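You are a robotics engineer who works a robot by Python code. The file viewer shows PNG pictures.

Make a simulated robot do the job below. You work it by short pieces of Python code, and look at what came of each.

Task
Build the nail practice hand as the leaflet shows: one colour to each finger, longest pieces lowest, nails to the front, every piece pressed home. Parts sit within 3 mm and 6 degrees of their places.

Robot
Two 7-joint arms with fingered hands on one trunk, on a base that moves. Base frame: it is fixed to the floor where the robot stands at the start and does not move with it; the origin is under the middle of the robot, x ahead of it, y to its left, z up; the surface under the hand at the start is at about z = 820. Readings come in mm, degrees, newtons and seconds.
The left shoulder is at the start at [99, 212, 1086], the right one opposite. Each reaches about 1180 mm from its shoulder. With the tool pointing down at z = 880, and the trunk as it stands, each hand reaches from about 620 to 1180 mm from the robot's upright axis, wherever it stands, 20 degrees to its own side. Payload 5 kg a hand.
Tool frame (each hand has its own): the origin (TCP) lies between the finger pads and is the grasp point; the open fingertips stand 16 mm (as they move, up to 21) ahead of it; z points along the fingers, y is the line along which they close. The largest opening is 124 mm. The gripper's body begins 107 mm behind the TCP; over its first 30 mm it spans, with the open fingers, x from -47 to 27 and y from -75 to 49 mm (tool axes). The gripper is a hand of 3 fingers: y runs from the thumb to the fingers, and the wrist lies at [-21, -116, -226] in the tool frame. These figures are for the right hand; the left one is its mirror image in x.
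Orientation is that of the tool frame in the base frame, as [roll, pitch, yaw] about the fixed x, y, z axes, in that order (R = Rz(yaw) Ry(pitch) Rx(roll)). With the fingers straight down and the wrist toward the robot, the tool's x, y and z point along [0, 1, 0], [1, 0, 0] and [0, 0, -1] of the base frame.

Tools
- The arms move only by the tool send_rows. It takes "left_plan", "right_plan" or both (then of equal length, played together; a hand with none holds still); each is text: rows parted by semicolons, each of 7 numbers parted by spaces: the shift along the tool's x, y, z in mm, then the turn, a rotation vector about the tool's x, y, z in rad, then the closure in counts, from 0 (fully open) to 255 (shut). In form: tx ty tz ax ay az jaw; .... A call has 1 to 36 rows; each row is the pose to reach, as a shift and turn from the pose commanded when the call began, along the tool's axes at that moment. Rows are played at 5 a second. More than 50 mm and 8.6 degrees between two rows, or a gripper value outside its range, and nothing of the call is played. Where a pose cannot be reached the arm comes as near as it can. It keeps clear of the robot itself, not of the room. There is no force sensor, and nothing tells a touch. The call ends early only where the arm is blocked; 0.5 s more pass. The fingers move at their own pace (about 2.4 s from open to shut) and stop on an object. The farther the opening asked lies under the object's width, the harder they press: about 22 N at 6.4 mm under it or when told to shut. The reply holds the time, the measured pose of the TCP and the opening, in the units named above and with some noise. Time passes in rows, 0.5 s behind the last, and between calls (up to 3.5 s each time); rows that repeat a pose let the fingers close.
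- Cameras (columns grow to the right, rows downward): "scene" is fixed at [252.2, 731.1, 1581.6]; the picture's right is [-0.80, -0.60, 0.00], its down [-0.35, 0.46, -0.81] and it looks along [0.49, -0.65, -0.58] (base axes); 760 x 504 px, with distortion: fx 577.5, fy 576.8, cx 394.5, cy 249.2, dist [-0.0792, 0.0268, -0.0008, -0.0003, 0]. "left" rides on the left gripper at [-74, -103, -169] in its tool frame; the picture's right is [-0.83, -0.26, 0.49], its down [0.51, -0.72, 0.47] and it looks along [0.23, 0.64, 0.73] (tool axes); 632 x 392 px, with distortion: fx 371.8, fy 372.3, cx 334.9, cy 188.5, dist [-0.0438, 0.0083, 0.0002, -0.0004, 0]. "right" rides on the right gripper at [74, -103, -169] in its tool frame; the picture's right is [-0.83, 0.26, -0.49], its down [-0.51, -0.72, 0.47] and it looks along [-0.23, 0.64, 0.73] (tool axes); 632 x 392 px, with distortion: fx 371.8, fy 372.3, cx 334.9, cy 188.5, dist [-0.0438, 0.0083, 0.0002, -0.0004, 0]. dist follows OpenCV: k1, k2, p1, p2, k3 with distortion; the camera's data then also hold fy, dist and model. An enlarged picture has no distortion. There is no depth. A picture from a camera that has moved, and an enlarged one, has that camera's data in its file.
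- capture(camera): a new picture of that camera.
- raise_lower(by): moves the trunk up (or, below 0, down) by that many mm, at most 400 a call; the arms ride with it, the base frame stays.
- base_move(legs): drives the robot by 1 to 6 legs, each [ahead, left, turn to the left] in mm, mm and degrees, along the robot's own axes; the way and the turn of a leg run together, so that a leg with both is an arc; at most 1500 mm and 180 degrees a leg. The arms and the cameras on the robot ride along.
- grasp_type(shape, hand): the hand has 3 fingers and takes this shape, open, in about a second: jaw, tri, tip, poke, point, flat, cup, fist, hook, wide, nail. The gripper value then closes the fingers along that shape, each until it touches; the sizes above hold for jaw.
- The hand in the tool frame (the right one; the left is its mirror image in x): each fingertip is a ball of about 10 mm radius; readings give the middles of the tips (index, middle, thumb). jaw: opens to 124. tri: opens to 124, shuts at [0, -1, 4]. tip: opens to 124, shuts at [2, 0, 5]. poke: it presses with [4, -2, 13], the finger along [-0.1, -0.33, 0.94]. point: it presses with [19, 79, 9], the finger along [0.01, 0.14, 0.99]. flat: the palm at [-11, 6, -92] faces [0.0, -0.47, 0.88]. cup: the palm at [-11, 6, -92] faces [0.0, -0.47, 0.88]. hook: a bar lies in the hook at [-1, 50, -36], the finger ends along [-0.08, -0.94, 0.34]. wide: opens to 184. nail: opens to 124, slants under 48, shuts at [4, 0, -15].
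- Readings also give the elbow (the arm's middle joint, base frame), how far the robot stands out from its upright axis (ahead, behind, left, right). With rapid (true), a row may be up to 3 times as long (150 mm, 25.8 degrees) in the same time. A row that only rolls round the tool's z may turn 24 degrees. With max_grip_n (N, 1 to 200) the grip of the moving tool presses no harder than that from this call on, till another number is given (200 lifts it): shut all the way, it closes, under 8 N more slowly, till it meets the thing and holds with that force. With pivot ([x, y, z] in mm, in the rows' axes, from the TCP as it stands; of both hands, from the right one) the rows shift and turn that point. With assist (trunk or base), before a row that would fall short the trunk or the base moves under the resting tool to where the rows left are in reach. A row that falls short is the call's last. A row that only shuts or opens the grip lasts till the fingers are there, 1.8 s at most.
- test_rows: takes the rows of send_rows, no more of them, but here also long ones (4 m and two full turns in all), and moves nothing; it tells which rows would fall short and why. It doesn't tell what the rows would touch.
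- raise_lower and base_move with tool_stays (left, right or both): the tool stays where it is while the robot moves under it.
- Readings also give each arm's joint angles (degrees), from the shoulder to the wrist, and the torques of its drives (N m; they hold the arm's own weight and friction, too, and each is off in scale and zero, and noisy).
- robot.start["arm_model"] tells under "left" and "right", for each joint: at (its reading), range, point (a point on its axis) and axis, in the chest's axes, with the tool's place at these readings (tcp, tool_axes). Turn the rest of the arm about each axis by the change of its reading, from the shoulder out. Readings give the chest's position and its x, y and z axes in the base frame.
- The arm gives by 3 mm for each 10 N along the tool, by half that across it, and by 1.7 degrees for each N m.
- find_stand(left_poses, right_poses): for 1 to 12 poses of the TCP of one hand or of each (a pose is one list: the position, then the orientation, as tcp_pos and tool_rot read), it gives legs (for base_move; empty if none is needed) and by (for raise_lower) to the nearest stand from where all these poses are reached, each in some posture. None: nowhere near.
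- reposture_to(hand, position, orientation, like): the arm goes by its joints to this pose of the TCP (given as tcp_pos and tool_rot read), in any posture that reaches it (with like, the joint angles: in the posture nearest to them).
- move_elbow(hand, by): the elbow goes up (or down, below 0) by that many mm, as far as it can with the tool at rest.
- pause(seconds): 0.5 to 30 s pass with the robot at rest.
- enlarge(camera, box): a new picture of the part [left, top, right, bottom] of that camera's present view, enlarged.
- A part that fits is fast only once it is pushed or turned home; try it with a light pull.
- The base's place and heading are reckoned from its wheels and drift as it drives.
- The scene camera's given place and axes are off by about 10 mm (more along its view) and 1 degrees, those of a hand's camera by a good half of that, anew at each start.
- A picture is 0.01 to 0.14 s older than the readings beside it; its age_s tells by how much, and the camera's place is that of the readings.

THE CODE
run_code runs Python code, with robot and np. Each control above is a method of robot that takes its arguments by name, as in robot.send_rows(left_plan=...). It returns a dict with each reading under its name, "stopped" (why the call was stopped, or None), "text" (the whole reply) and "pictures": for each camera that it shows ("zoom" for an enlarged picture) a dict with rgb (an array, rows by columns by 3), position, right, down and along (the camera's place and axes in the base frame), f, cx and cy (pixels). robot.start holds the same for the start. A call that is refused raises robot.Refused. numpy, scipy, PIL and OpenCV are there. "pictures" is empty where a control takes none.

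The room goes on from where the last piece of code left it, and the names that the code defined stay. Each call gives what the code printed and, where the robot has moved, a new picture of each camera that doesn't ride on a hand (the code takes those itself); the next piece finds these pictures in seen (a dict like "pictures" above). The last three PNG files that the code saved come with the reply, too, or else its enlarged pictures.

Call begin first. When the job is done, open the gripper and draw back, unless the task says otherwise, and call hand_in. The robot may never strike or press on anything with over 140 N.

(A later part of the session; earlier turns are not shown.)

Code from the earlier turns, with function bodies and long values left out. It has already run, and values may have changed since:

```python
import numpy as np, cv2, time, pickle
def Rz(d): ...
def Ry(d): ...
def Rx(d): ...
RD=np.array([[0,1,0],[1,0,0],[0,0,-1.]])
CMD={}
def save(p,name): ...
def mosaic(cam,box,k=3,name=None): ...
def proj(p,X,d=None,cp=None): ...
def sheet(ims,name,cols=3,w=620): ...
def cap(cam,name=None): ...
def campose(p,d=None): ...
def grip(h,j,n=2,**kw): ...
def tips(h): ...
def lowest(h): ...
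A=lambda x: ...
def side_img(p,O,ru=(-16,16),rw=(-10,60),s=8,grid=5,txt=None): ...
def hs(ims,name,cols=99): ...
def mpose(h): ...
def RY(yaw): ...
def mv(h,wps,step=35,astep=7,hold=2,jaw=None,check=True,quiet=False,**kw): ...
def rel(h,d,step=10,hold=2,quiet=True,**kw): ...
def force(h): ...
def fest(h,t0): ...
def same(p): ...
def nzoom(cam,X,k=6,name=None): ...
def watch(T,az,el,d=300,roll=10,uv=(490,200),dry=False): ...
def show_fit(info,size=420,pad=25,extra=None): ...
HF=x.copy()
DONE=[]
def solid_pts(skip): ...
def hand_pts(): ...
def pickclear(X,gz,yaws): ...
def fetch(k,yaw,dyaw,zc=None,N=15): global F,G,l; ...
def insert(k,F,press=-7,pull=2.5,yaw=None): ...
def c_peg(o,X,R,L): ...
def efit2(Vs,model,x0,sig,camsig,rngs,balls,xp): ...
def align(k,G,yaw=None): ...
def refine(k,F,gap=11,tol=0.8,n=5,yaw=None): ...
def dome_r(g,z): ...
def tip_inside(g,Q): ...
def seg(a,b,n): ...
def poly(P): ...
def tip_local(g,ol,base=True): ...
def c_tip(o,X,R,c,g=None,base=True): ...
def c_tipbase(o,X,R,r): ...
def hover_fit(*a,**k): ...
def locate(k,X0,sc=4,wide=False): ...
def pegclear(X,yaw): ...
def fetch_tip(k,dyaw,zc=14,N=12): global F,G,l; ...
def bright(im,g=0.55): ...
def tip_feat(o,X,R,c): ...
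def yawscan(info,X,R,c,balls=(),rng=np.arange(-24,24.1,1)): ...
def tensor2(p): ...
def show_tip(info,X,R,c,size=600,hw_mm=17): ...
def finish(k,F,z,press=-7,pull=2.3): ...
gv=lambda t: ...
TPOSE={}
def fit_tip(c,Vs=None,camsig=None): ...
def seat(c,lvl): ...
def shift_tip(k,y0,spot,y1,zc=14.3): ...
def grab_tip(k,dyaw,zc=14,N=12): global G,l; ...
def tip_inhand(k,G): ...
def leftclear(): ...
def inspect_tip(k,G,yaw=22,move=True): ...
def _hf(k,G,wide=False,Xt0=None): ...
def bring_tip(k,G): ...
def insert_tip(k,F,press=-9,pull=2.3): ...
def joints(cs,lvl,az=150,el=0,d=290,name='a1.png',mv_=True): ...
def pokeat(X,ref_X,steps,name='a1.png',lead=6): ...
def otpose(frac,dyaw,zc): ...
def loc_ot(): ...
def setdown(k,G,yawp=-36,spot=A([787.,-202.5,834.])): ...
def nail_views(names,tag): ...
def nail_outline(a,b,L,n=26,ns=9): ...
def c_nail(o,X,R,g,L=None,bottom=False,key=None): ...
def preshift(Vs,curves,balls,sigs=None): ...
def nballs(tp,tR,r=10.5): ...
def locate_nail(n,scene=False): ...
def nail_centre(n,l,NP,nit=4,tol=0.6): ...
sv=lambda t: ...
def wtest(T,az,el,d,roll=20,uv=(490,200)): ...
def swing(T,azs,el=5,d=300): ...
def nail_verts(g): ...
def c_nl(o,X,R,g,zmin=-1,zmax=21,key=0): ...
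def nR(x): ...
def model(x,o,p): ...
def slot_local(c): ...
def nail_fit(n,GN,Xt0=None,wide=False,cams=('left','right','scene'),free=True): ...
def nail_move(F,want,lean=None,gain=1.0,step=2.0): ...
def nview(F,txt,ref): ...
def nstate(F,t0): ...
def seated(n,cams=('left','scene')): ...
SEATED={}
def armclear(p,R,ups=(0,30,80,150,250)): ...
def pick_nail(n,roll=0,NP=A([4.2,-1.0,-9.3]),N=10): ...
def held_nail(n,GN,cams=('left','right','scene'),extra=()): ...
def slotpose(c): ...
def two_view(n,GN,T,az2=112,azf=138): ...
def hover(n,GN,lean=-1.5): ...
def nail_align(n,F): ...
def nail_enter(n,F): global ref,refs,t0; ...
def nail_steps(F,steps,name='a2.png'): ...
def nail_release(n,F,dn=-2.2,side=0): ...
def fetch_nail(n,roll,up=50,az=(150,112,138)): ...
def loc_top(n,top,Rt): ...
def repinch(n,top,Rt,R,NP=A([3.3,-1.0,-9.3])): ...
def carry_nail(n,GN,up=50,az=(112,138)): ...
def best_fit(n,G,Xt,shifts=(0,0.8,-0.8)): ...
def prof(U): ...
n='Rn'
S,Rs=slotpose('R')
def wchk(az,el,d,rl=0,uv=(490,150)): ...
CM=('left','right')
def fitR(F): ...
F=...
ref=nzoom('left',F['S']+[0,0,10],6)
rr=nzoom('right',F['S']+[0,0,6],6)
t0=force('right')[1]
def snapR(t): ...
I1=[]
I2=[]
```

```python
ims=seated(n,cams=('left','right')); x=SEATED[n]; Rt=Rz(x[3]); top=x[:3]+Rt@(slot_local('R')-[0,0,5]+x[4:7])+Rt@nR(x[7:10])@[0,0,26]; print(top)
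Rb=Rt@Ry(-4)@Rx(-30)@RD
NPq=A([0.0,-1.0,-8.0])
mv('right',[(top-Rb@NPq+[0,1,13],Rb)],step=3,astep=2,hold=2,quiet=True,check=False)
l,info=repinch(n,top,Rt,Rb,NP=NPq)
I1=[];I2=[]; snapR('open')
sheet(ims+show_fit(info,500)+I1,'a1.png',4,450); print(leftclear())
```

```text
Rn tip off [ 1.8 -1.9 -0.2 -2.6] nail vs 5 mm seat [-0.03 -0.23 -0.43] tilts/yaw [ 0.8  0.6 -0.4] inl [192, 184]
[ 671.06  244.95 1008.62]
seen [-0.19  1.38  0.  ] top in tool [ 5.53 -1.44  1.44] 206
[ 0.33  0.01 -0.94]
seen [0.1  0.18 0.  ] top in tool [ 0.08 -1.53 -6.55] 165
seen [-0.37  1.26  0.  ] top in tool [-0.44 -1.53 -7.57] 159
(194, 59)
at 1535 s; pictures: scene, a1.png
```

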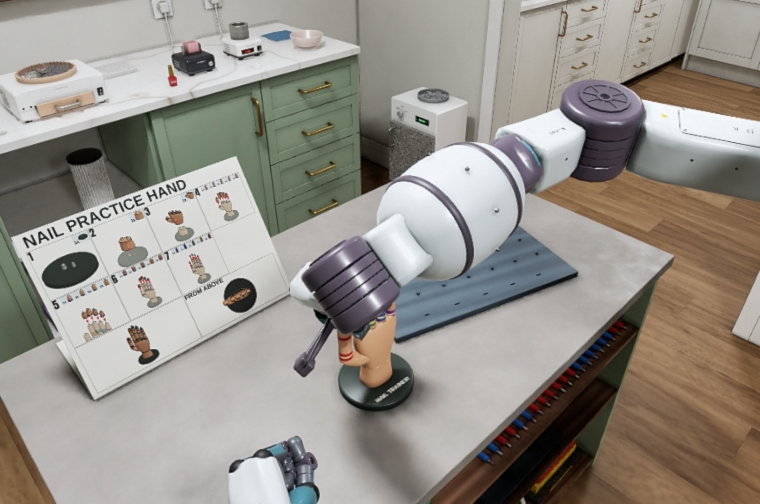

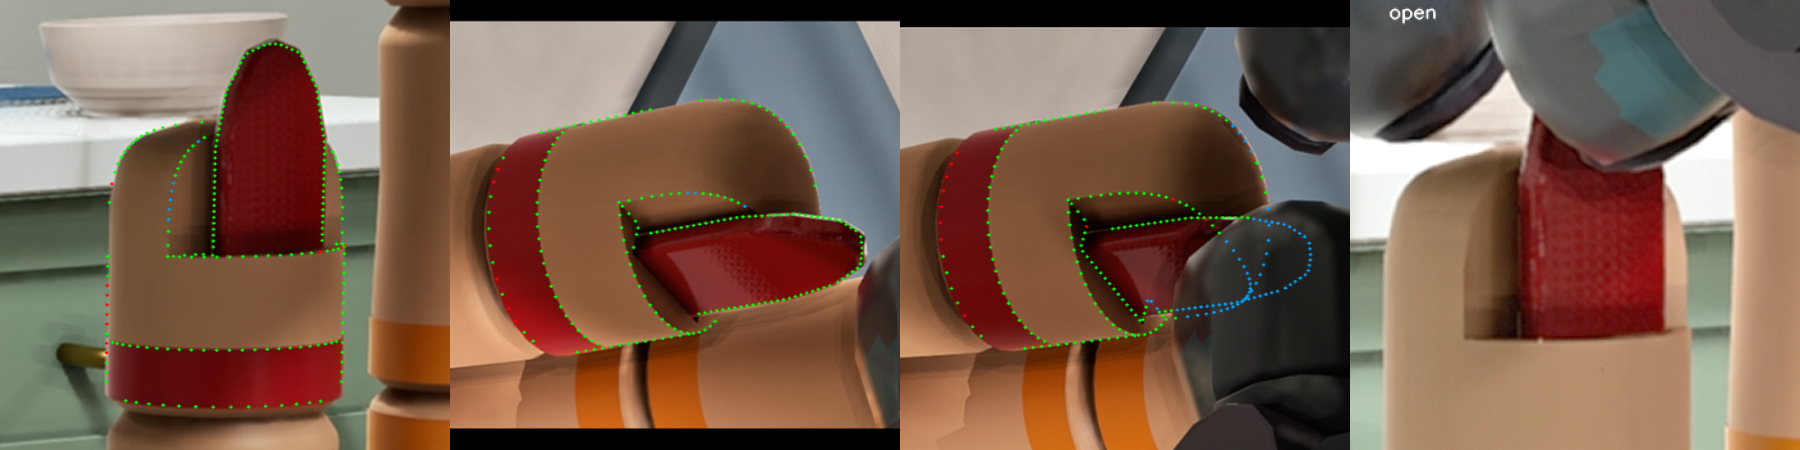

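```python
rel('right',[0,0,1.1],step=1,hold=2)
w=grip('right',255,6,max_grip_n=10); print(tips('right').tolist())
tp,tR=mpose('right'); F['Rt']=Rt; F['G']=dict(p=tR.T@(F['S']-[0,0,5]-tp),R=tR.T@Rt); t0=force('right')[1]; nstate(F,t0)
I1=[];I2=[]; snapR('shut')
for s in (-2,-2,-1.5):
    rel('right',[0,0,s],step=0.8,hold=3); nstate(F,t0); snapR('%g'%s)
sheet(I1+I2,'a1.png',len(I1),352)
I1=[];I2=[]
for s in (5,1.5,1.5):
    rel('right',[0,0,s],step=0.9,hold=3); nstate(F,t0); snapR('%g'%s)
sheet(I1+I2,'a2.png',len(I1),352)
```

```text
[[5.7, 7.3, -14.3], [-12.4, -5.3, -66.3], [3.3, -9.8, -15.5]]
cmd [ 1.5 -2.1 -6. ] meas [ 0.  0. -5.] F [-0. -0. -0.] [[5.7, 7.3, -14.3], [3.3, -9.8, -15.5]]
cmd [ 1.5 -2.1 -8. ] meas [ 0.7  0.4 -6.2] F [-0.4  1.   1.9] [[5.9, 7.1, -15.5], [2.3, -10.0, -17.2]]
cmd [  1.5  -2.1 -10. ] meas [ 0.4  0.8 -6.5] F [0.6 0.6 4.2] [[5.9, 7.1, -15.5], [2.3, -10.0, -17.2]]
cmd [  1.5  -2.1 -11.5] meas [ 0.6  1.  -6.7] F [0.9 1.  5.3] [[5.9, 7.1, -15.5], [2.3, -10.0, -17.2]]
cmd [ 1.5 -2.1 -6.5] meas [ 0.6 -0.1 -6.4] F [-0.9 -0.7 -0.9] [[5.9, 7.1, -15.5], [3.7, -9.0, -16.8]]
cmd [ 1.5 -2.1 -5. ] meas [ 1.  -0.1 -5.3] F [-0.7 -1.5 -3.2] [[6.5, 7.9, -13.9], [3.2, -8.1, -16.4]]
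cmd [ 1.5 -2.1 -3.5] meas [ 1.  -0.5 -2.9] F [-0.6 -2.7 -5. ] [[6.5, 7.9, -13.9], [3.2, -8.1, -16.4]]
at 1545 s; pictures: scene, a1.png, a2.png
```

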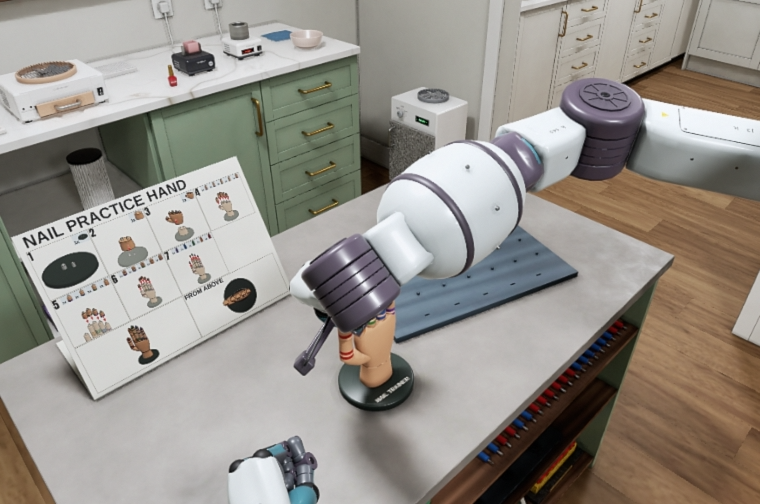

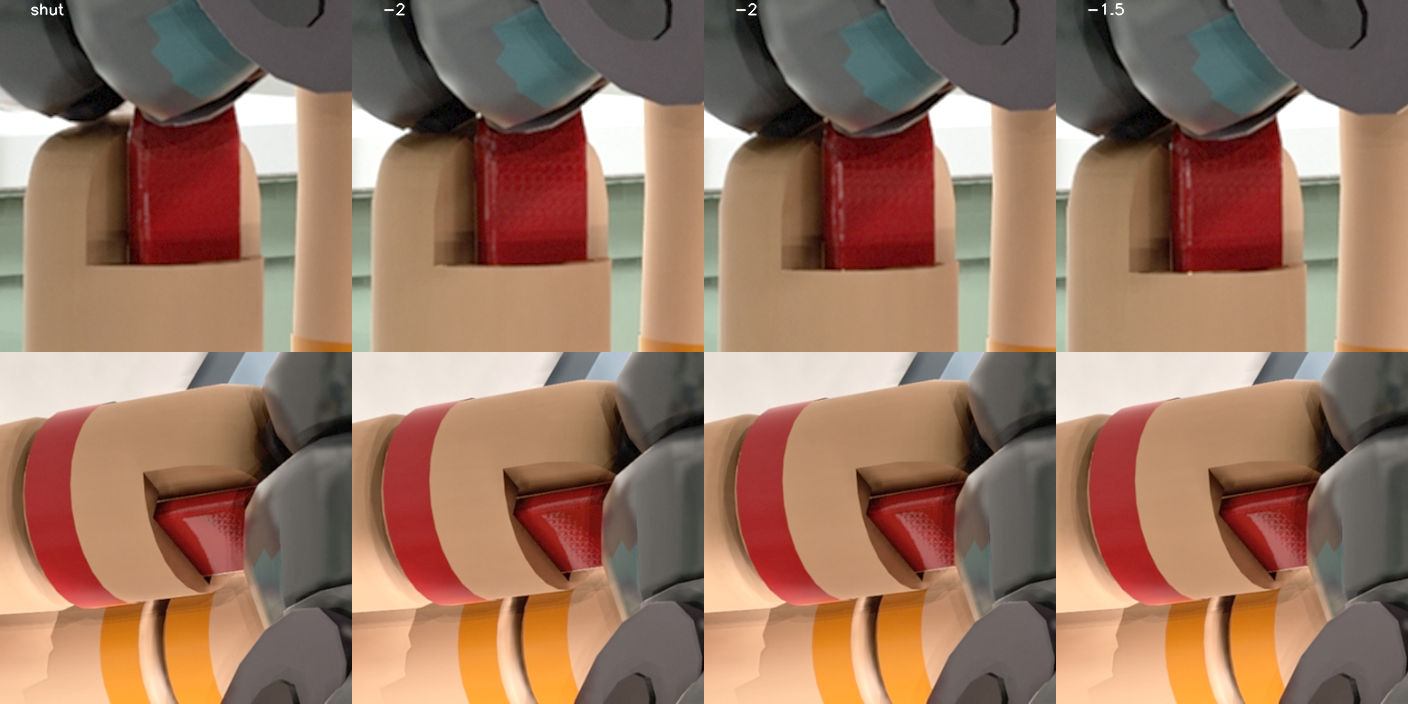

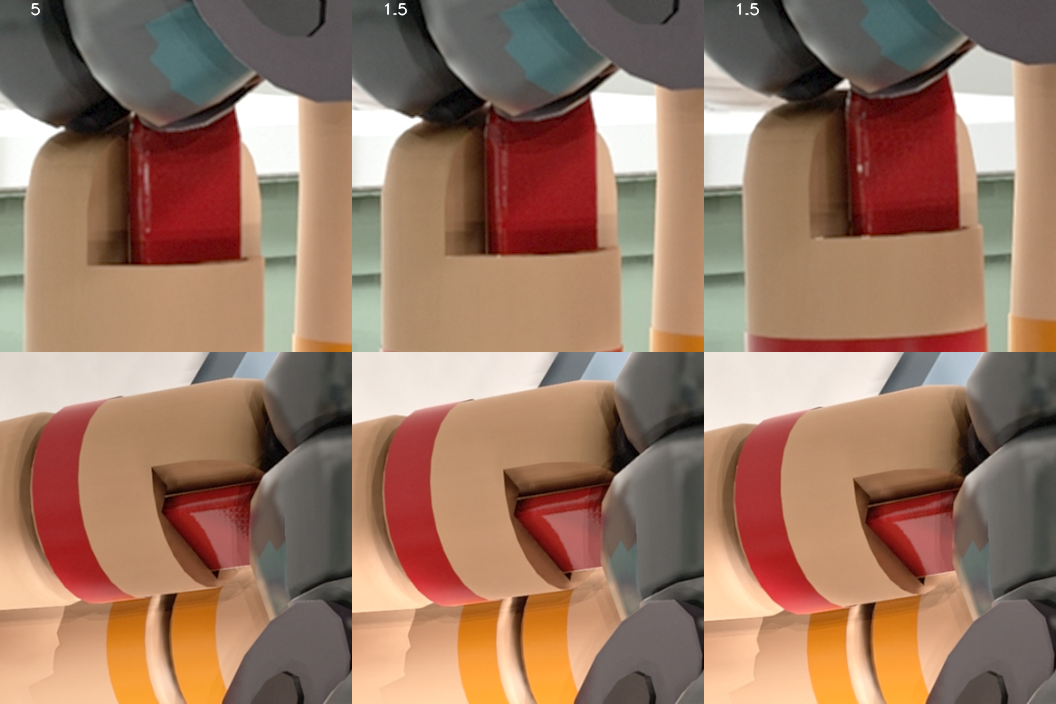

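```python
I1=[];I2=[]
rel('right',[0,0,-3],step=0.7,hold=3); nstate(F,t0); snapR('down')
grip('right',236,4); snapR('open')
rel('right',[0,0,5],step=1.5,hold=0); rel('right',F['Rt']@[0,5,12],step=3,hold=1); snapR('up')
rel('right',F['Rt']@[0,12,35],step=8,hold=0); rel('right',[0,8,100],step=20,hold=0); DONE.append('Rn')
mv('right',[([660,230,1190],RY(-10))],quiet=True,hold=0)
mv('right',[([640,20,1190],RY(-15)),([600,-180,1150],RY(-20))],quiet=True,hold=2)
sheet(I1+I2,'a2.png',len(I1),352); print(leftclear())
save(mosaic('scene',[310,250,440,420],5),'a1.png')
```

```text
cmd [ 1.5 -2.1 -6.5] meas [ 0.5  0.5 -5.4] F [-1.   0.4  0.2] [[6.5, 7.9, -13.9], [3.2, -8.1, -16.4]]
(192, 574)
at 1559 s; pictures: scene, a2.png, a1.png
```

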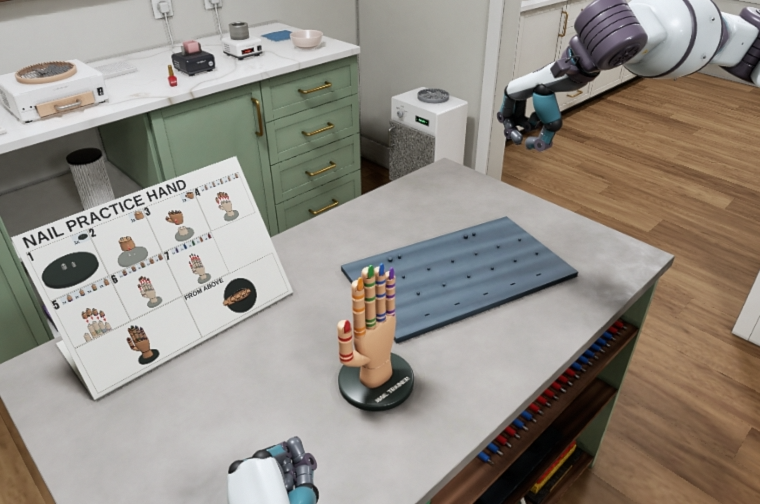

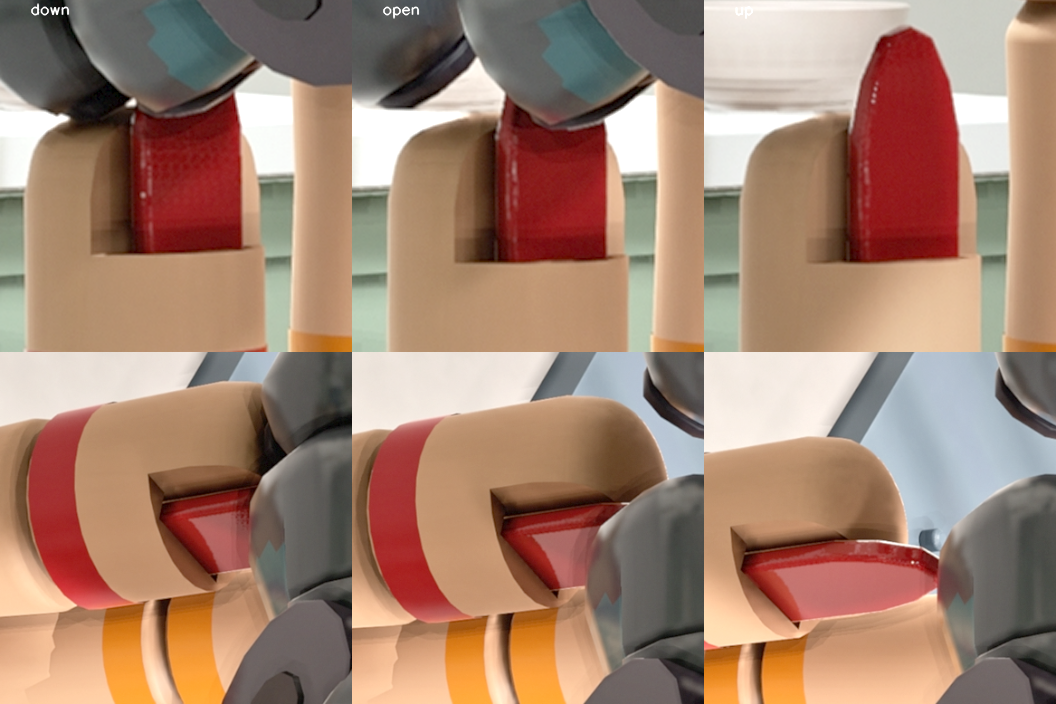

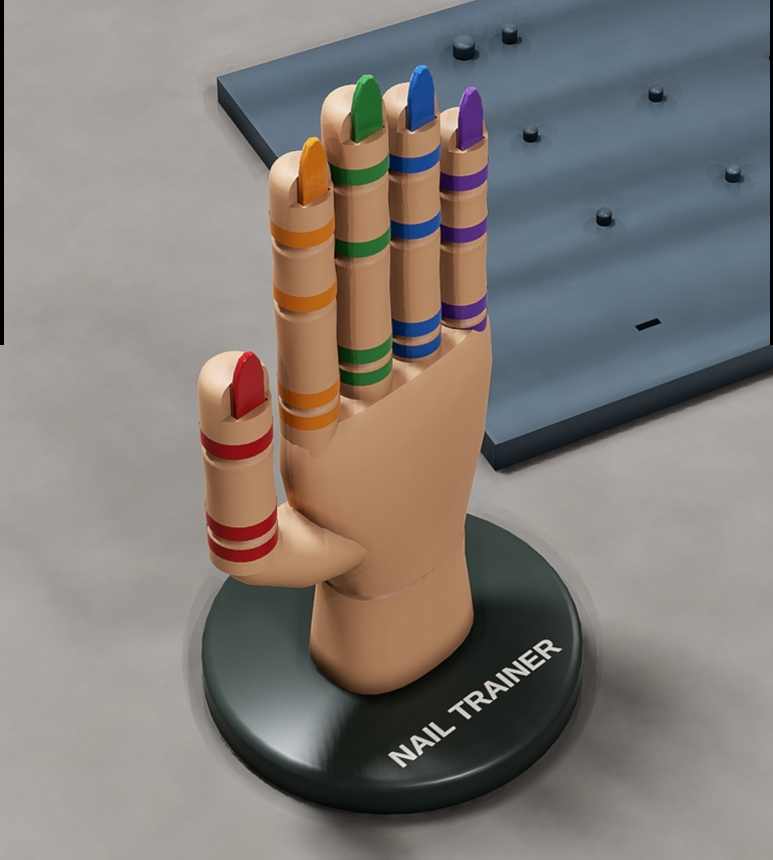

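```python
C=lambda z:A([667.,195.,z])
watch(C(1030),133,8,370,10,(490,180))
for az in (145,158): 
    t=wtest(C(1035),az,1,330); print(t)
    watch(C(1035),az,1,330,20)
print(leftclear(),min(lowest('left')))
rel('left',[0,0,0],hold=2)
J2=joints('OGB',2,mv_=False)
for nn in ('On','Gn','Bn','Vn','Rn'): seated(nn)
m=mosaic('left',(lambda uv:[uv[0]-70,uv[1]-70,uv[0]+70,uv[1]+70])(proj(cap('left'),C(1035))),5)
save(bright(side_img(m,C(1035),(-50,58),(-50,55),10,0),0.75),'a3.png')
watch(C(1010),158,1,330,20); J1=joints('V',2,mv_=False)+joints('OGB',1,mv_=False); print(leftclear(),min(lowest('left')))
watch(C(992),158,1,330,20); J1+=joints('V',1,mv_=False); print(leftclear(),min(lowest('left')))
hs(J2+J1,'a1.png',4)
```

```text
{'p': [608.0, 351.0, 1027.0], 'q': [16.0, 57.0, 9.0, 119.0, 125.0, -9.0, -54.0], 'e': 0, 'm': 25, 'low': 68, 'model': 112, 'right': 439}
{'p': [575.0, 333.0, 1027.0], 'q': [3.0, 72.0, 5.0, 131.0, 127.0, 25.0, -53.0], 'e': 0, 'm': 13, 'low': 143, 'model': 121, 'right': 415}
(123, 415) 138
clear (122, 415) [-309.09  123.67   -1.96]
On tip off [0.2 1.3 0.1 0.3] nail vs 5 mm seat [-0.06 -0.05 -0.3 ] tilts/yaw [-0.3  0.   2.5] inl [209, 182]
Gn tip off [-0.   1.  -0.1 -0.9] nail vs 5 mm seat [ 0.16 -0.16  0.11] tilts/yaw [-1.2 -1.2 -3. ] inl [191, 162]
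Bn tip off [-0.6  1.5  0.2 -0.6] nail vs 5 mm seat [ 0.12 -0.17 -0.51] tilts/yaw [-0.5 -0.7  0.5] inl [198, 157]
Vn tip off [-1.2  1.4  0.1 -0.7] nail vs 5 mm seat [ 0.24 -0.44 -0.15] tilts/yaw [-1.5 -1.1  0.2] inl [168, 152]
Rn tip off [ 0.6  0.7  0.5 -0.5] nail vs 5 mm seat [ 0.02 -0.22 -0.06] tilts/yaw [0.3 0.3 2.2] inl [162, 176]
clear (117, 430) [-303.16  170.04   -2.83]
clear (117, 430) [-308.85  125.62    0.77]
(117, 430) 112
clear (114, 440) [-301.13  169.43   -0.3 ]
(114, 440) 92
at 1565 s; pictures: scene, a3.png, a1.png
```

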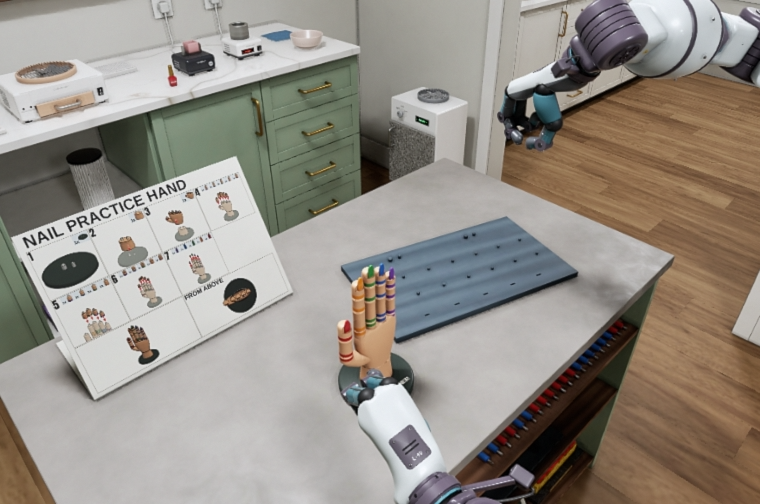

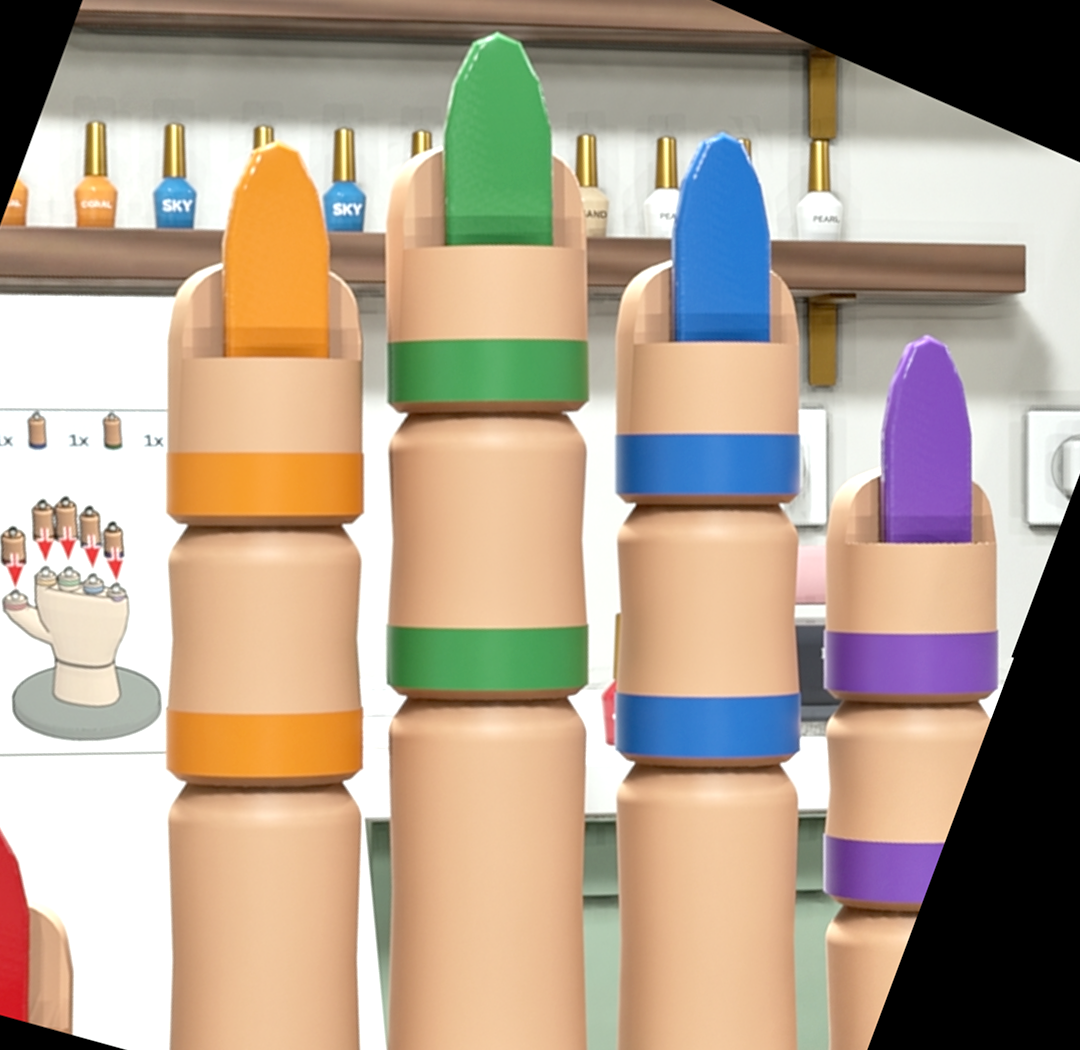

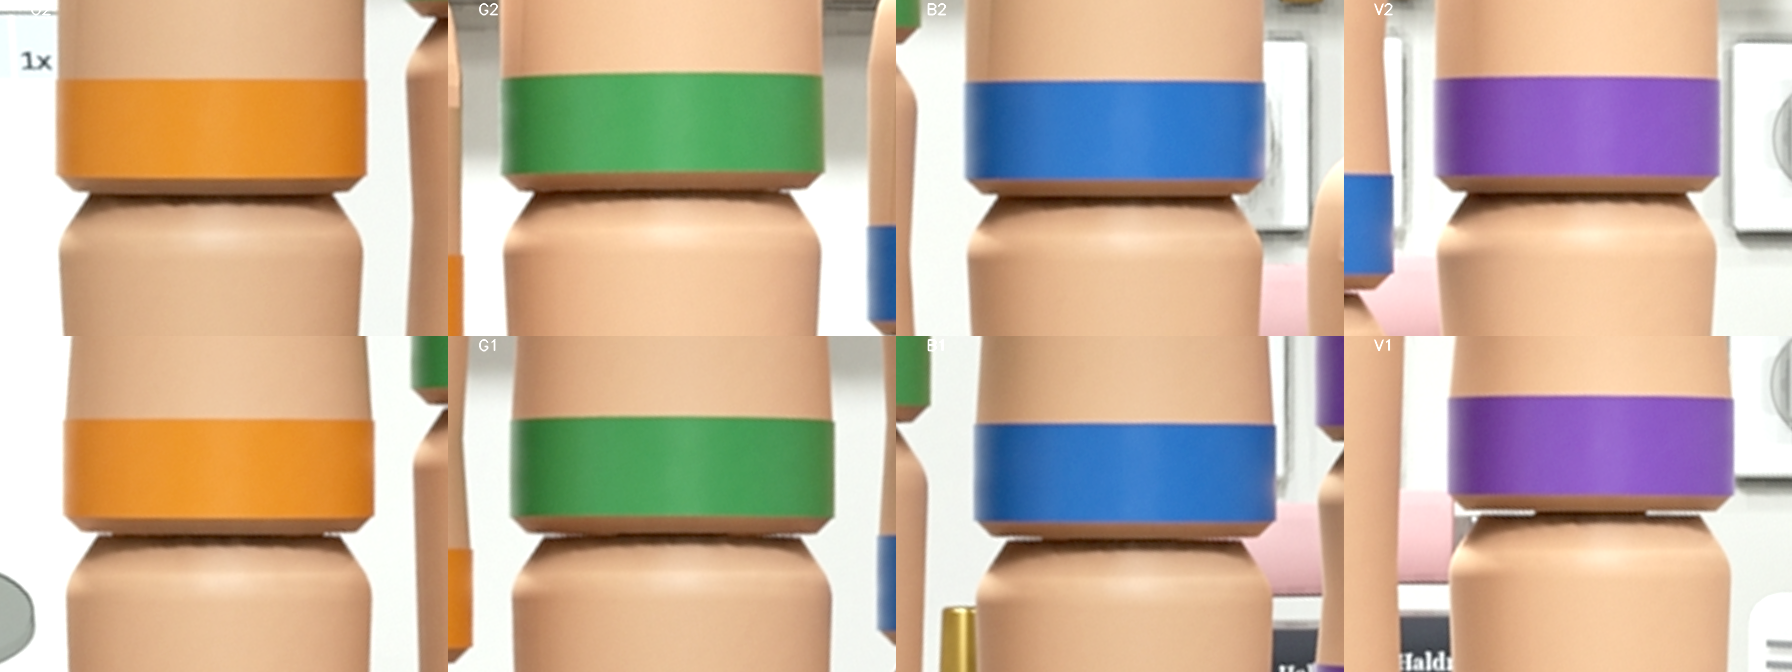

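```python
print({c:seat(c,0)[2] for c in 'ROGBV'})
watch(C(974),158,1,330,20); print(leftclear(),min(lowest('left')))
J0=joints('OGBV',0,mv_=False)+joints('R',2,mv_=False)+joints('R',0,mv_=False)
hs(J0,'a1.png',3)
m=mosaic('left',(lambda uv:[uv[0]-95,uv[1]-90,uv[0]+95,uv[1]+90])(proj(cap('left'),A([666,184,880.]))),3)
save(bright(side_img(m,A([666,184,880.]),(-75,75),(-70,75),6,0),0.7),'a2.png')
```

```text
{'R': np.float64(938.6), 'O': np.float64(972.6), 'G': np.float64(976.7), 'B': np.float64(972.8000000000001), 'V': np.float64(965.7)}
(114, 450) 73
clear (114, 450) [-306.78  136.83    6.27]
clear (114, 450) [-314.9    73.42    5.12]
clear (114, 450) [-314.9    73.42   39.62]
Traceback (most recent call last):
  File "code198", line 5, in <module>
    m=mosaic('left',(lambda uv:[uv[0]-95,uv[1]-90,uv[0]+95,uv[1]+90])(proj(cap('left'),A([666,184,880.]))),3)
Refused: 397 is not a number from 0 to 392
at 1566 s; pictures: scene, a1.png
```

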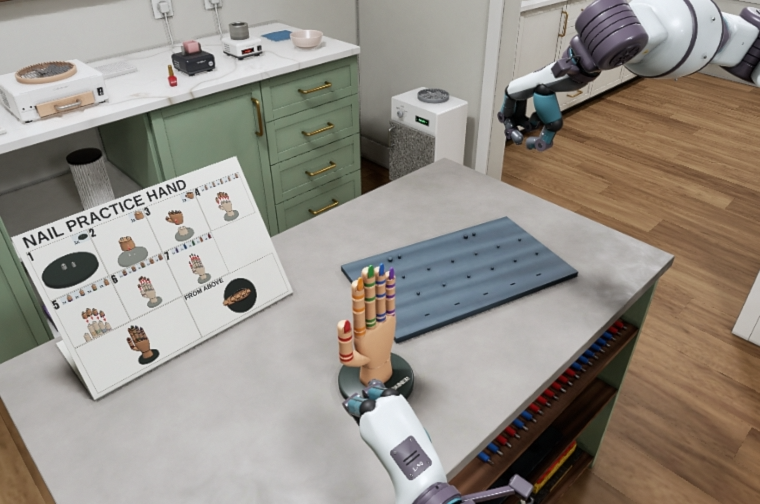

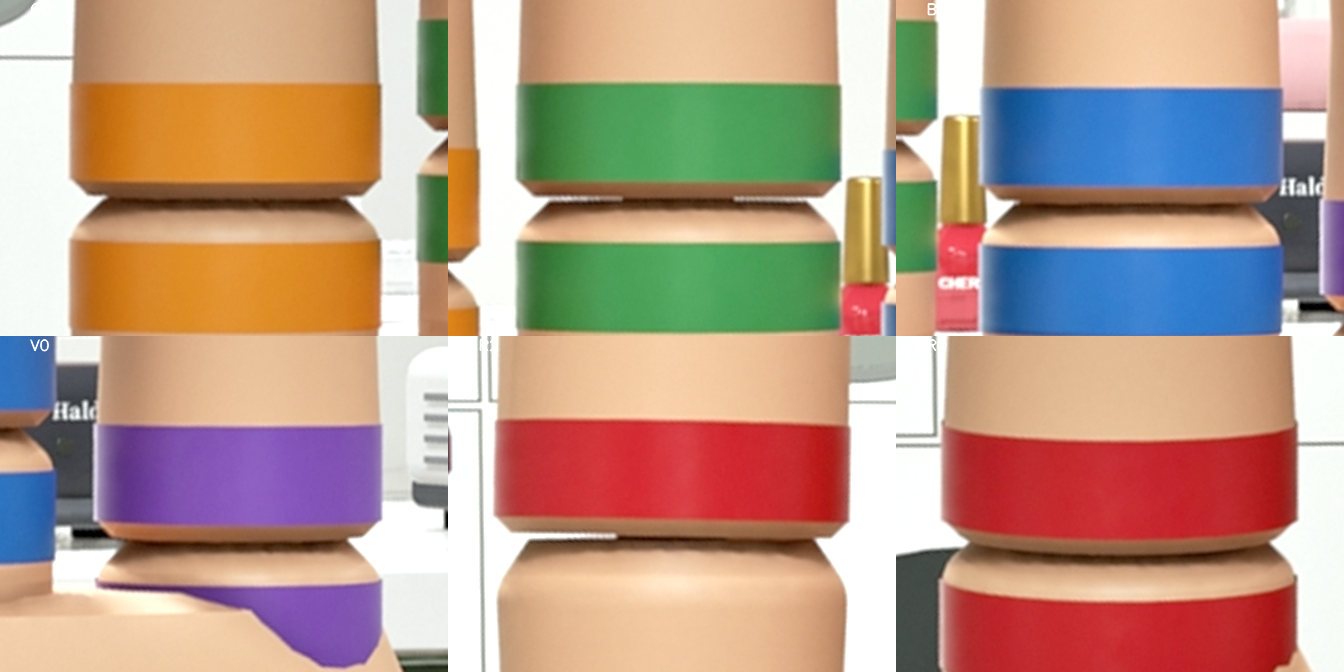

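```python
TP0=dict(TPOSE); HF[:2]+=[-0.2,1.0]
for c in 'ROG': fit_tip(c)
TPOSE.update(TP0)
zR=nzoom('left',seat('R',2)+[0,0,8],6); imR0=bright(side_img(zR,seat('R',2),(-14,14),(-8,20),28,0),0.75)
zw=nzoom('left',A([666,184,880.]),4); zb=nzoom('scene',A([666,184,860.]),6)
sheet([imR0,bright(zw['rgb'],0.7),bright(zb['rgb'],0.7)],'a1.png',3,640)
```

```text
R tip off [ 0.88 -1.14 -0.32] turn vs palm -0.5 tilt [0.96 0.76] inl [143, 152]
O tip off [ 0.48 -1.32 -0.38] turn vs palm 0.9 tilt [-0.03 -0.27] inl [136, 151]
G tip off [ 0.15 -1.43 -0.44] turn vs palm -1.4 tilt [-0.51 -0.18] inl [129, 133]
at 1566 s; pictures: a1.png
```

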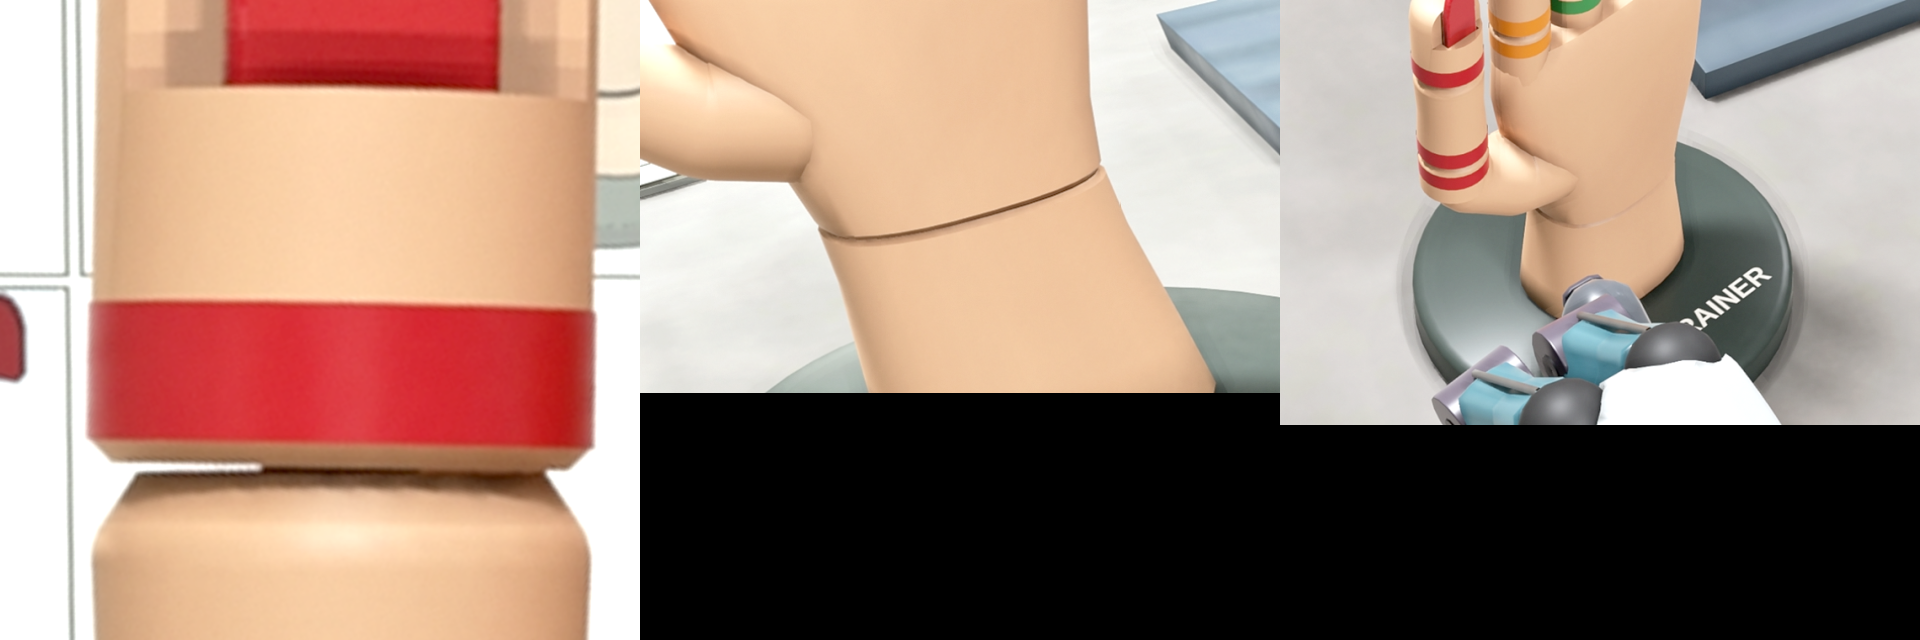

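```python
S,Rs=slotpose('R'); print(S)
watch(C(1000),150,5,350,15,(490,180)); watch(S+[0,0,8],140,5,375,5,(490,160)); watch(S+[0,0,8],133,4,375,0,(490,150)); print(leftclear(),lowest('left'))
seated('Rn'); x=SEATED['Rn']; Rt=Rz(x[3]); top=x[:3]+Rt@(slot_local('R')-[0,0,5]+x[4:7])+Rt@nR(x[7:10])@[0,0,26]; print(top)
Rb=Rt@Ry(-1)@Rx(-30)@RD; NPq=A([-0.3,1.0,-5.0]); pg=top-Rb@NPq
grip('right',236,3)
mv('right',[([650,20,1170],Rb),([pg[0],pg[1]+35,1170],Rb)],quiet=True,hold=1)
mv('right',[(pg+[0,20,70],Rb)],step=15,quiet=True,hold=0); print(leftclear())
mv('right',[(pg+[0,6,25],Rb)],step=8,quiet=True,hold=2); print(leftclear())
l,info=repinch('Rn',top,Rt,Rb,NP=NPq)
F['S']=top-[0,0,21]; F['Rt']=Rt
ref=nzoom('left',F['S']+[0,0,2],6); ref['cp']=campose(ref); rr=nzoom('right',F['S']+[0,0,8],6)
def snapR(t):
    z=same(ref); z['cp']=ref['cp']; I1.append(bright(side_img(z,F['S'],(-22,16),(-22,24),11,0,t),0.65)); I2.append(cv2.resize(bright(same(rr)['rgb'][:,120:509],0.65),(418,418)))
I1=[];I2=[]; snapR('hover'); sheet(I1+I2,'a1.png',2,418); print(leftclear())
```

```text
[668.83 248.21 988.29]
(192, 574) [107, 124, 102, 125, 127, 170, 167, 111, 116, 91, 90, 89, 89, 169, 240]
Rn tip off [ 0.6 -1.5  0.1 -0.2] nail vs 5 mm seat [-0.07 -0.03 -0.29] tilts/yaw [1.1 1.  0.7] inl [186, 175]
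[ 669.74  246.13 1009.09]
(192, 125)
(191, 89)
seen [-0.49 -0.87  0.  ] top in tool [4.55 0.73 5.72] 187
[-0.22 -1.14 -1.71]
seen [-0.88 -0.6   0.  ] top in tool [-0.55  0.07 -3.33] 156
seen [-1.08  0.85 -0.  ] top in tool [-0.69  0.29 -6.43] 157
seen [-0.35 -0.38 -0.  ] top in tool [-1.18  1.48 -4.62] 160
seen [-0.8   1.15 -0.  ] top in tool [-0.31  0.36 -5.75] 166
(192, 70)
at 1583 s; pictures: scene, a1.png
```

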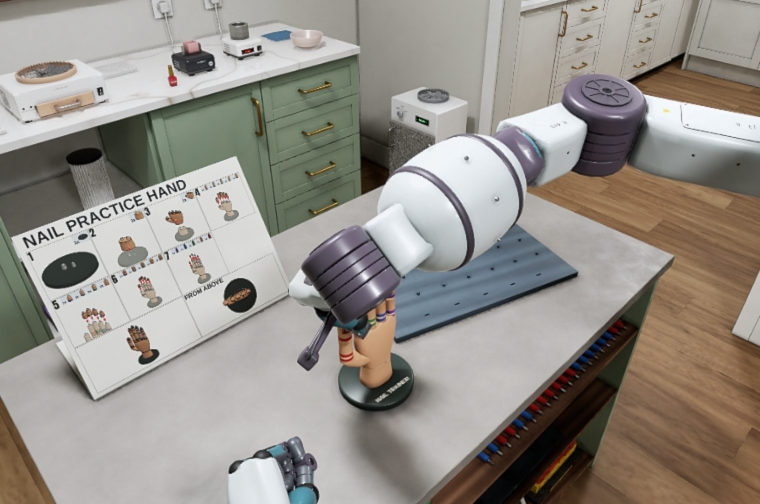

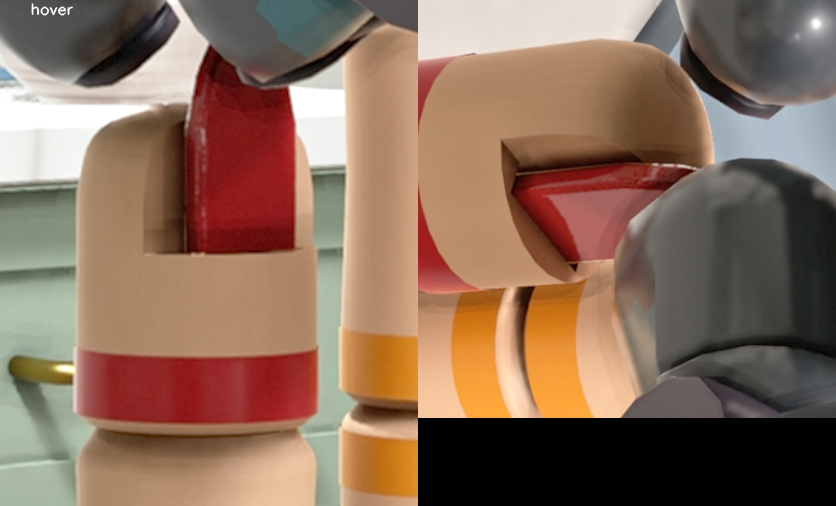

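```python
rel('right',Rt@[-1.8,-3.3,0.8],step=1.2,hold=3)
l,info=loc_top('Rn',top,Rt); print(tips('right').tolist())
I1=[];I2=[]; snapR('hover'); w1=nzoom('left',S+[0,-5,35],3.2)
sheet(I1+I2+[bright(w1['rgb'],0.6)],'a1.png',3,500)
```

```text
seen [-0.69  0.75 -0.  ] top in tool [ 3.45  2.85 -5.83] 189
[[5.1, 15.0, -14.6], [-13.4, -3.7, -56.4], [2.5, -15.3, -16.0]]
at 1584 s; pictures: scene, a1.png
```

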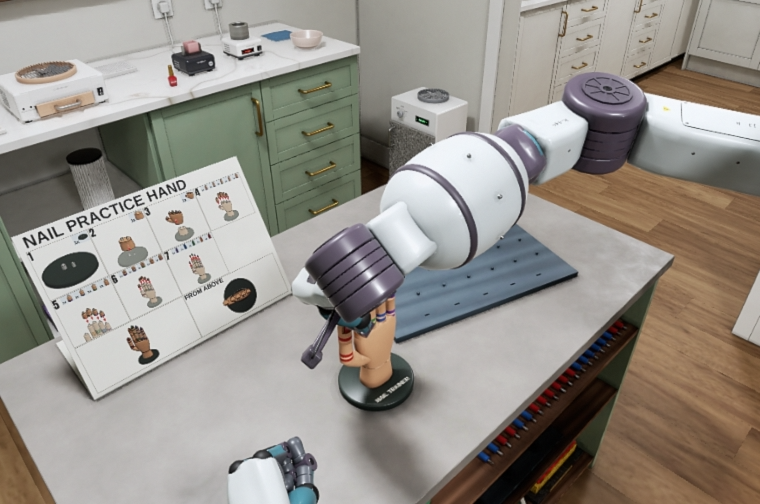

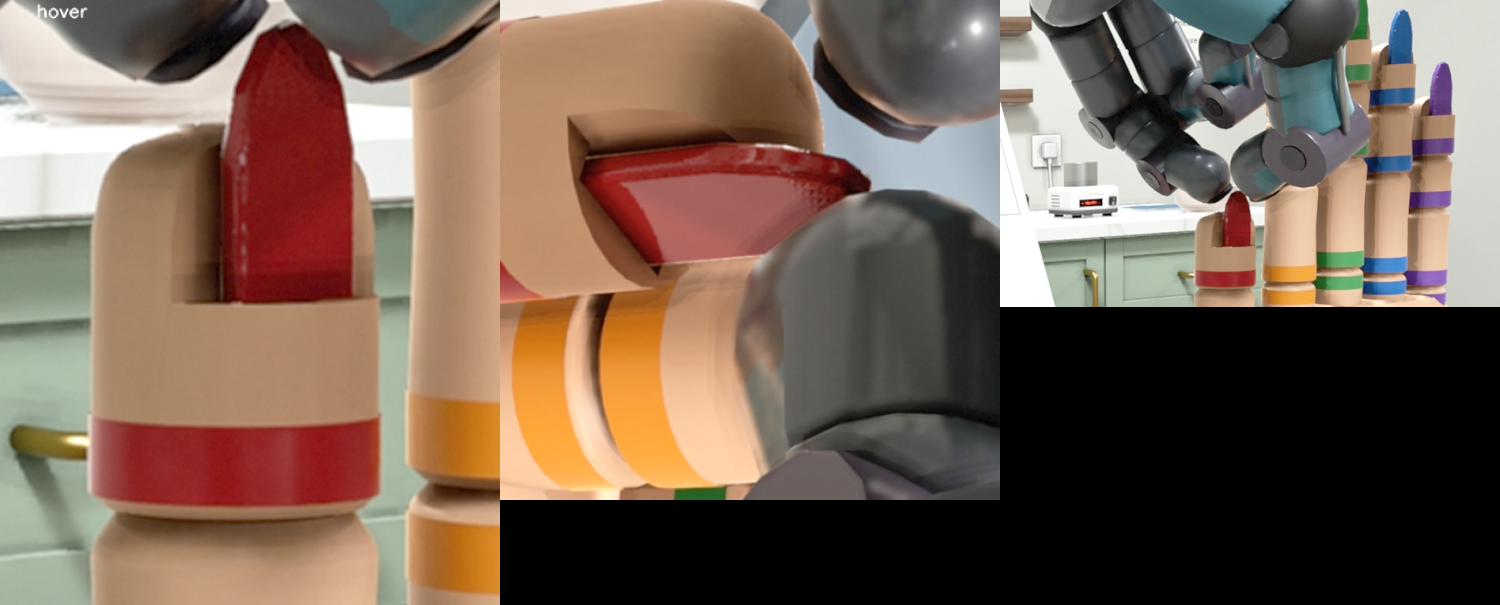

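```python
tp,tR=mpose('right'); F['G']=dict(p=tR.T@(F['S']-tp),R=tR.T@Rt); t0=force('right')[1]
I1=[];I2=[]
for s in (-3,-2.5,-2.5,-2.5,-2,-1.5):
    rel('right',[0.15,0,s],step=0.9,hold=3); nstate(F,t0); snapR('%g'%s)
    if fest('right',t0)[2]>8.5: break
up=CMD['right'][0][2]
sheet(I1,'a1.png',len(I1),330); sheet(I2,'a2.png',len(I2),330)
```

```text
cmd [ 0.4 -2.  -3.8] meas [ 0.1 -0.4 -3. ] F [-0.3  1.2  0.1] [[5.1, 15.0, -14.6], [2.5, -15.3, -16.0]]
cmd [ 0.5 -2.  -6.3] meas [-0.1 -0.7 -3.3] F [1.9 1.2 2.9] [[5.9, 13.4, -14.7], [2.5, -15.3, -16.0]]
cmd [ 0.7 -2.  -8.8] meas [ 0.3  1.3 -4.3] F [1.9 2.5 6.8] [[5.9, 13.4, -14.7], [2.8, -14.8, -15.4]]
cmd [  0.8  -2.  -11.3] meas [ 0.7  2.2 -5.3] F [4.2 3.9 9.9] [[5.9, 13.4, -14.7], [2.8, -14.8, -15.4]]
at 1590 s; pictures: scene, a1.png, a2.png
```

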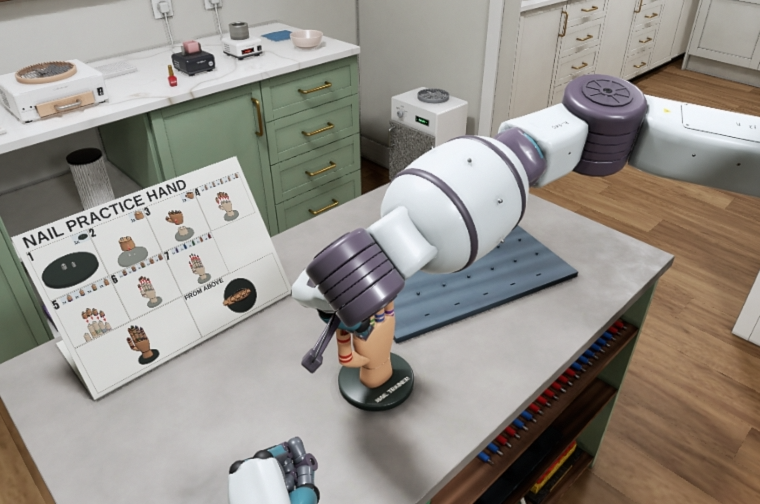

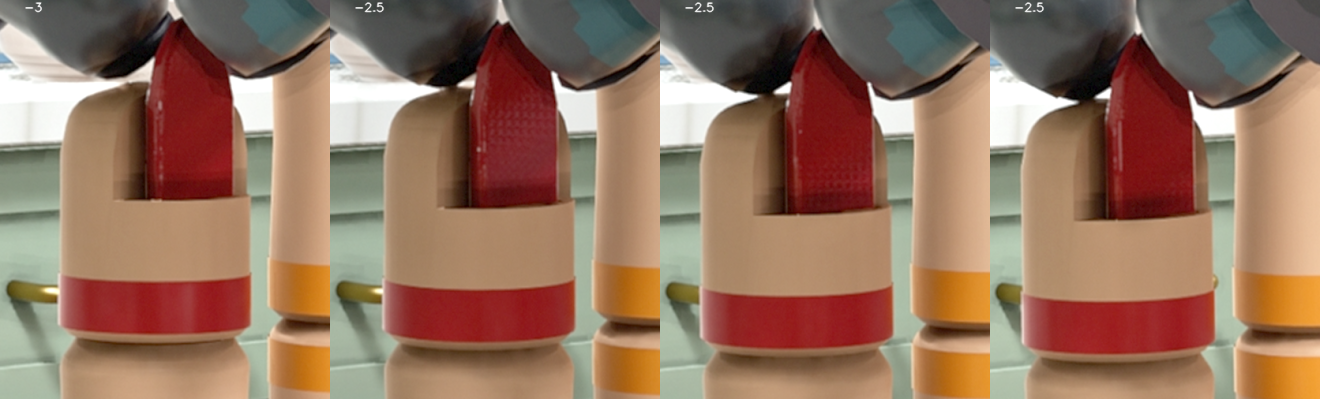

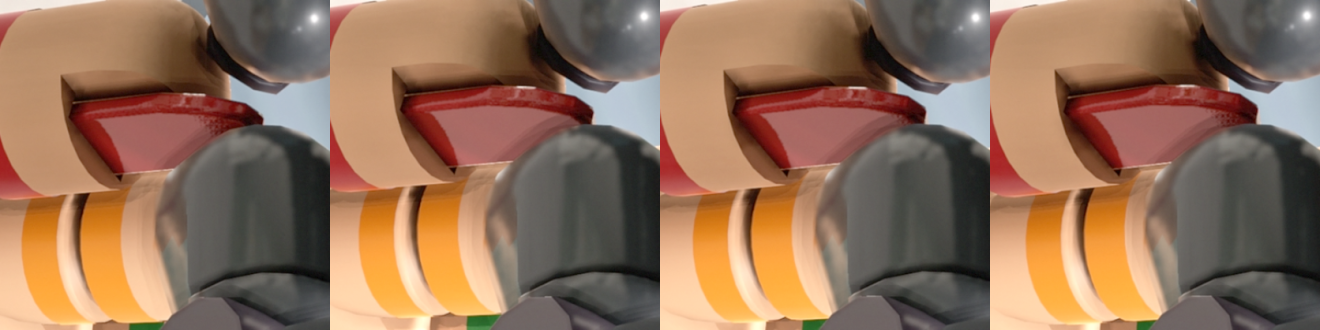

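```python
rel('right',[-0.5,0,9],step=1.2,hold=1); rel('right',Rt@[0,2,8],step=2,hold=0); rel('right',Rt@[0,14,35],step=8,hold=0); rel('right',[0,12,100],step=20,hold=0)
mv('right',[([660,230,1190],RY(-10))],quiet=True,hold=0)
mv('right',[([640,20,1190],RY(-15)),([600,-180,1150],RY(-20))],quiet=True,hold=2)
watch(S+[0,0,8],140,5,375,5,(490,160)); watch(C(1000),150,5,350,15,(490,180)); print(min(lowest('left')))
t=wtest(C(974),158,1,330); print(t)
watch(C(974),158,1,330,20); rel('left',[0,0,0],hold=2); print(leftclear(),min(lowest('left')))
for c in 'ROG': fit_tip(c)
TPOSE.update(TP0)
zR=nzoom('left',seat('R',2)+[0,0,8],6); imR1=bright(side_img(zR,seat('R',2),(-14,14),(-8,20),28,0),0.75)
sheet([imR0,imR1],'a1.png',2,640)
for nn in ('Rn','On','Gn','Bn','Vn'): seated(nn)
```

```text
127
{'p': [575.0, 333.0, 966.0], 'q': [6.0, 63.0, -0.0, 127.0, 117.0, 20.0, -50.0], 'e': 0, 'm': 17, 'low': 80, 'model': 112, 'right': 449}
(112, 450) 74
R tip off [ 1.11 -1.5  -0.34] turn vs palm -0.6 tilt [0.12 0.35] inl [160, 145]
O tip off [ 0.34 -1.54 -0.15] turn vs palm 0.5 tilt [ 0.08 -0.15] inl [137, 155]
G tip off [-0.07 -1.84 -0.21] turn vs palm -2.2 tilt [-0.45 -0.19] inl [133, 133]
Rn tip off [ 1.2 -0.8 -0.  -0.4] nail vs 5 mm seat [-0.22  0.13 -0.09] tilts/yaw [0.4 0.1 1.8] inl [196, 176]
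On tip off [ 0.6 -0.7  0.2 -0.2] nail vs 5 mm seat [-0.07 -0.13 -0.28] tilts/yaw [-0.4  0.1  2.1] inl [201, 182]
Gn tip off [-0.  -1.1  0.  -1.6] nail vs 5 mm seat [ 0.05 -0.11 -0.14] tilts/yaw [-1.1 -0.5 -2.7] inl [195, 169]
Bn tip off [-1.2 -0.4  0.3 -1.1] nail vs 5 mm seat [ 0.17 -0.17 -0.4 ] tilts/yaw [-0.8 -1.2  0.9] inl [193, 154]
Vn tip off [-1.5 -0.8  0.1 -1.3] nail vs 5 mm seat [ 0.34 -0.41  0.1 ] tilts/yaw [-1.5 -1.7 -0. ] inl [163, 157]
at 1607 s; pictures: scene, a1.png
```

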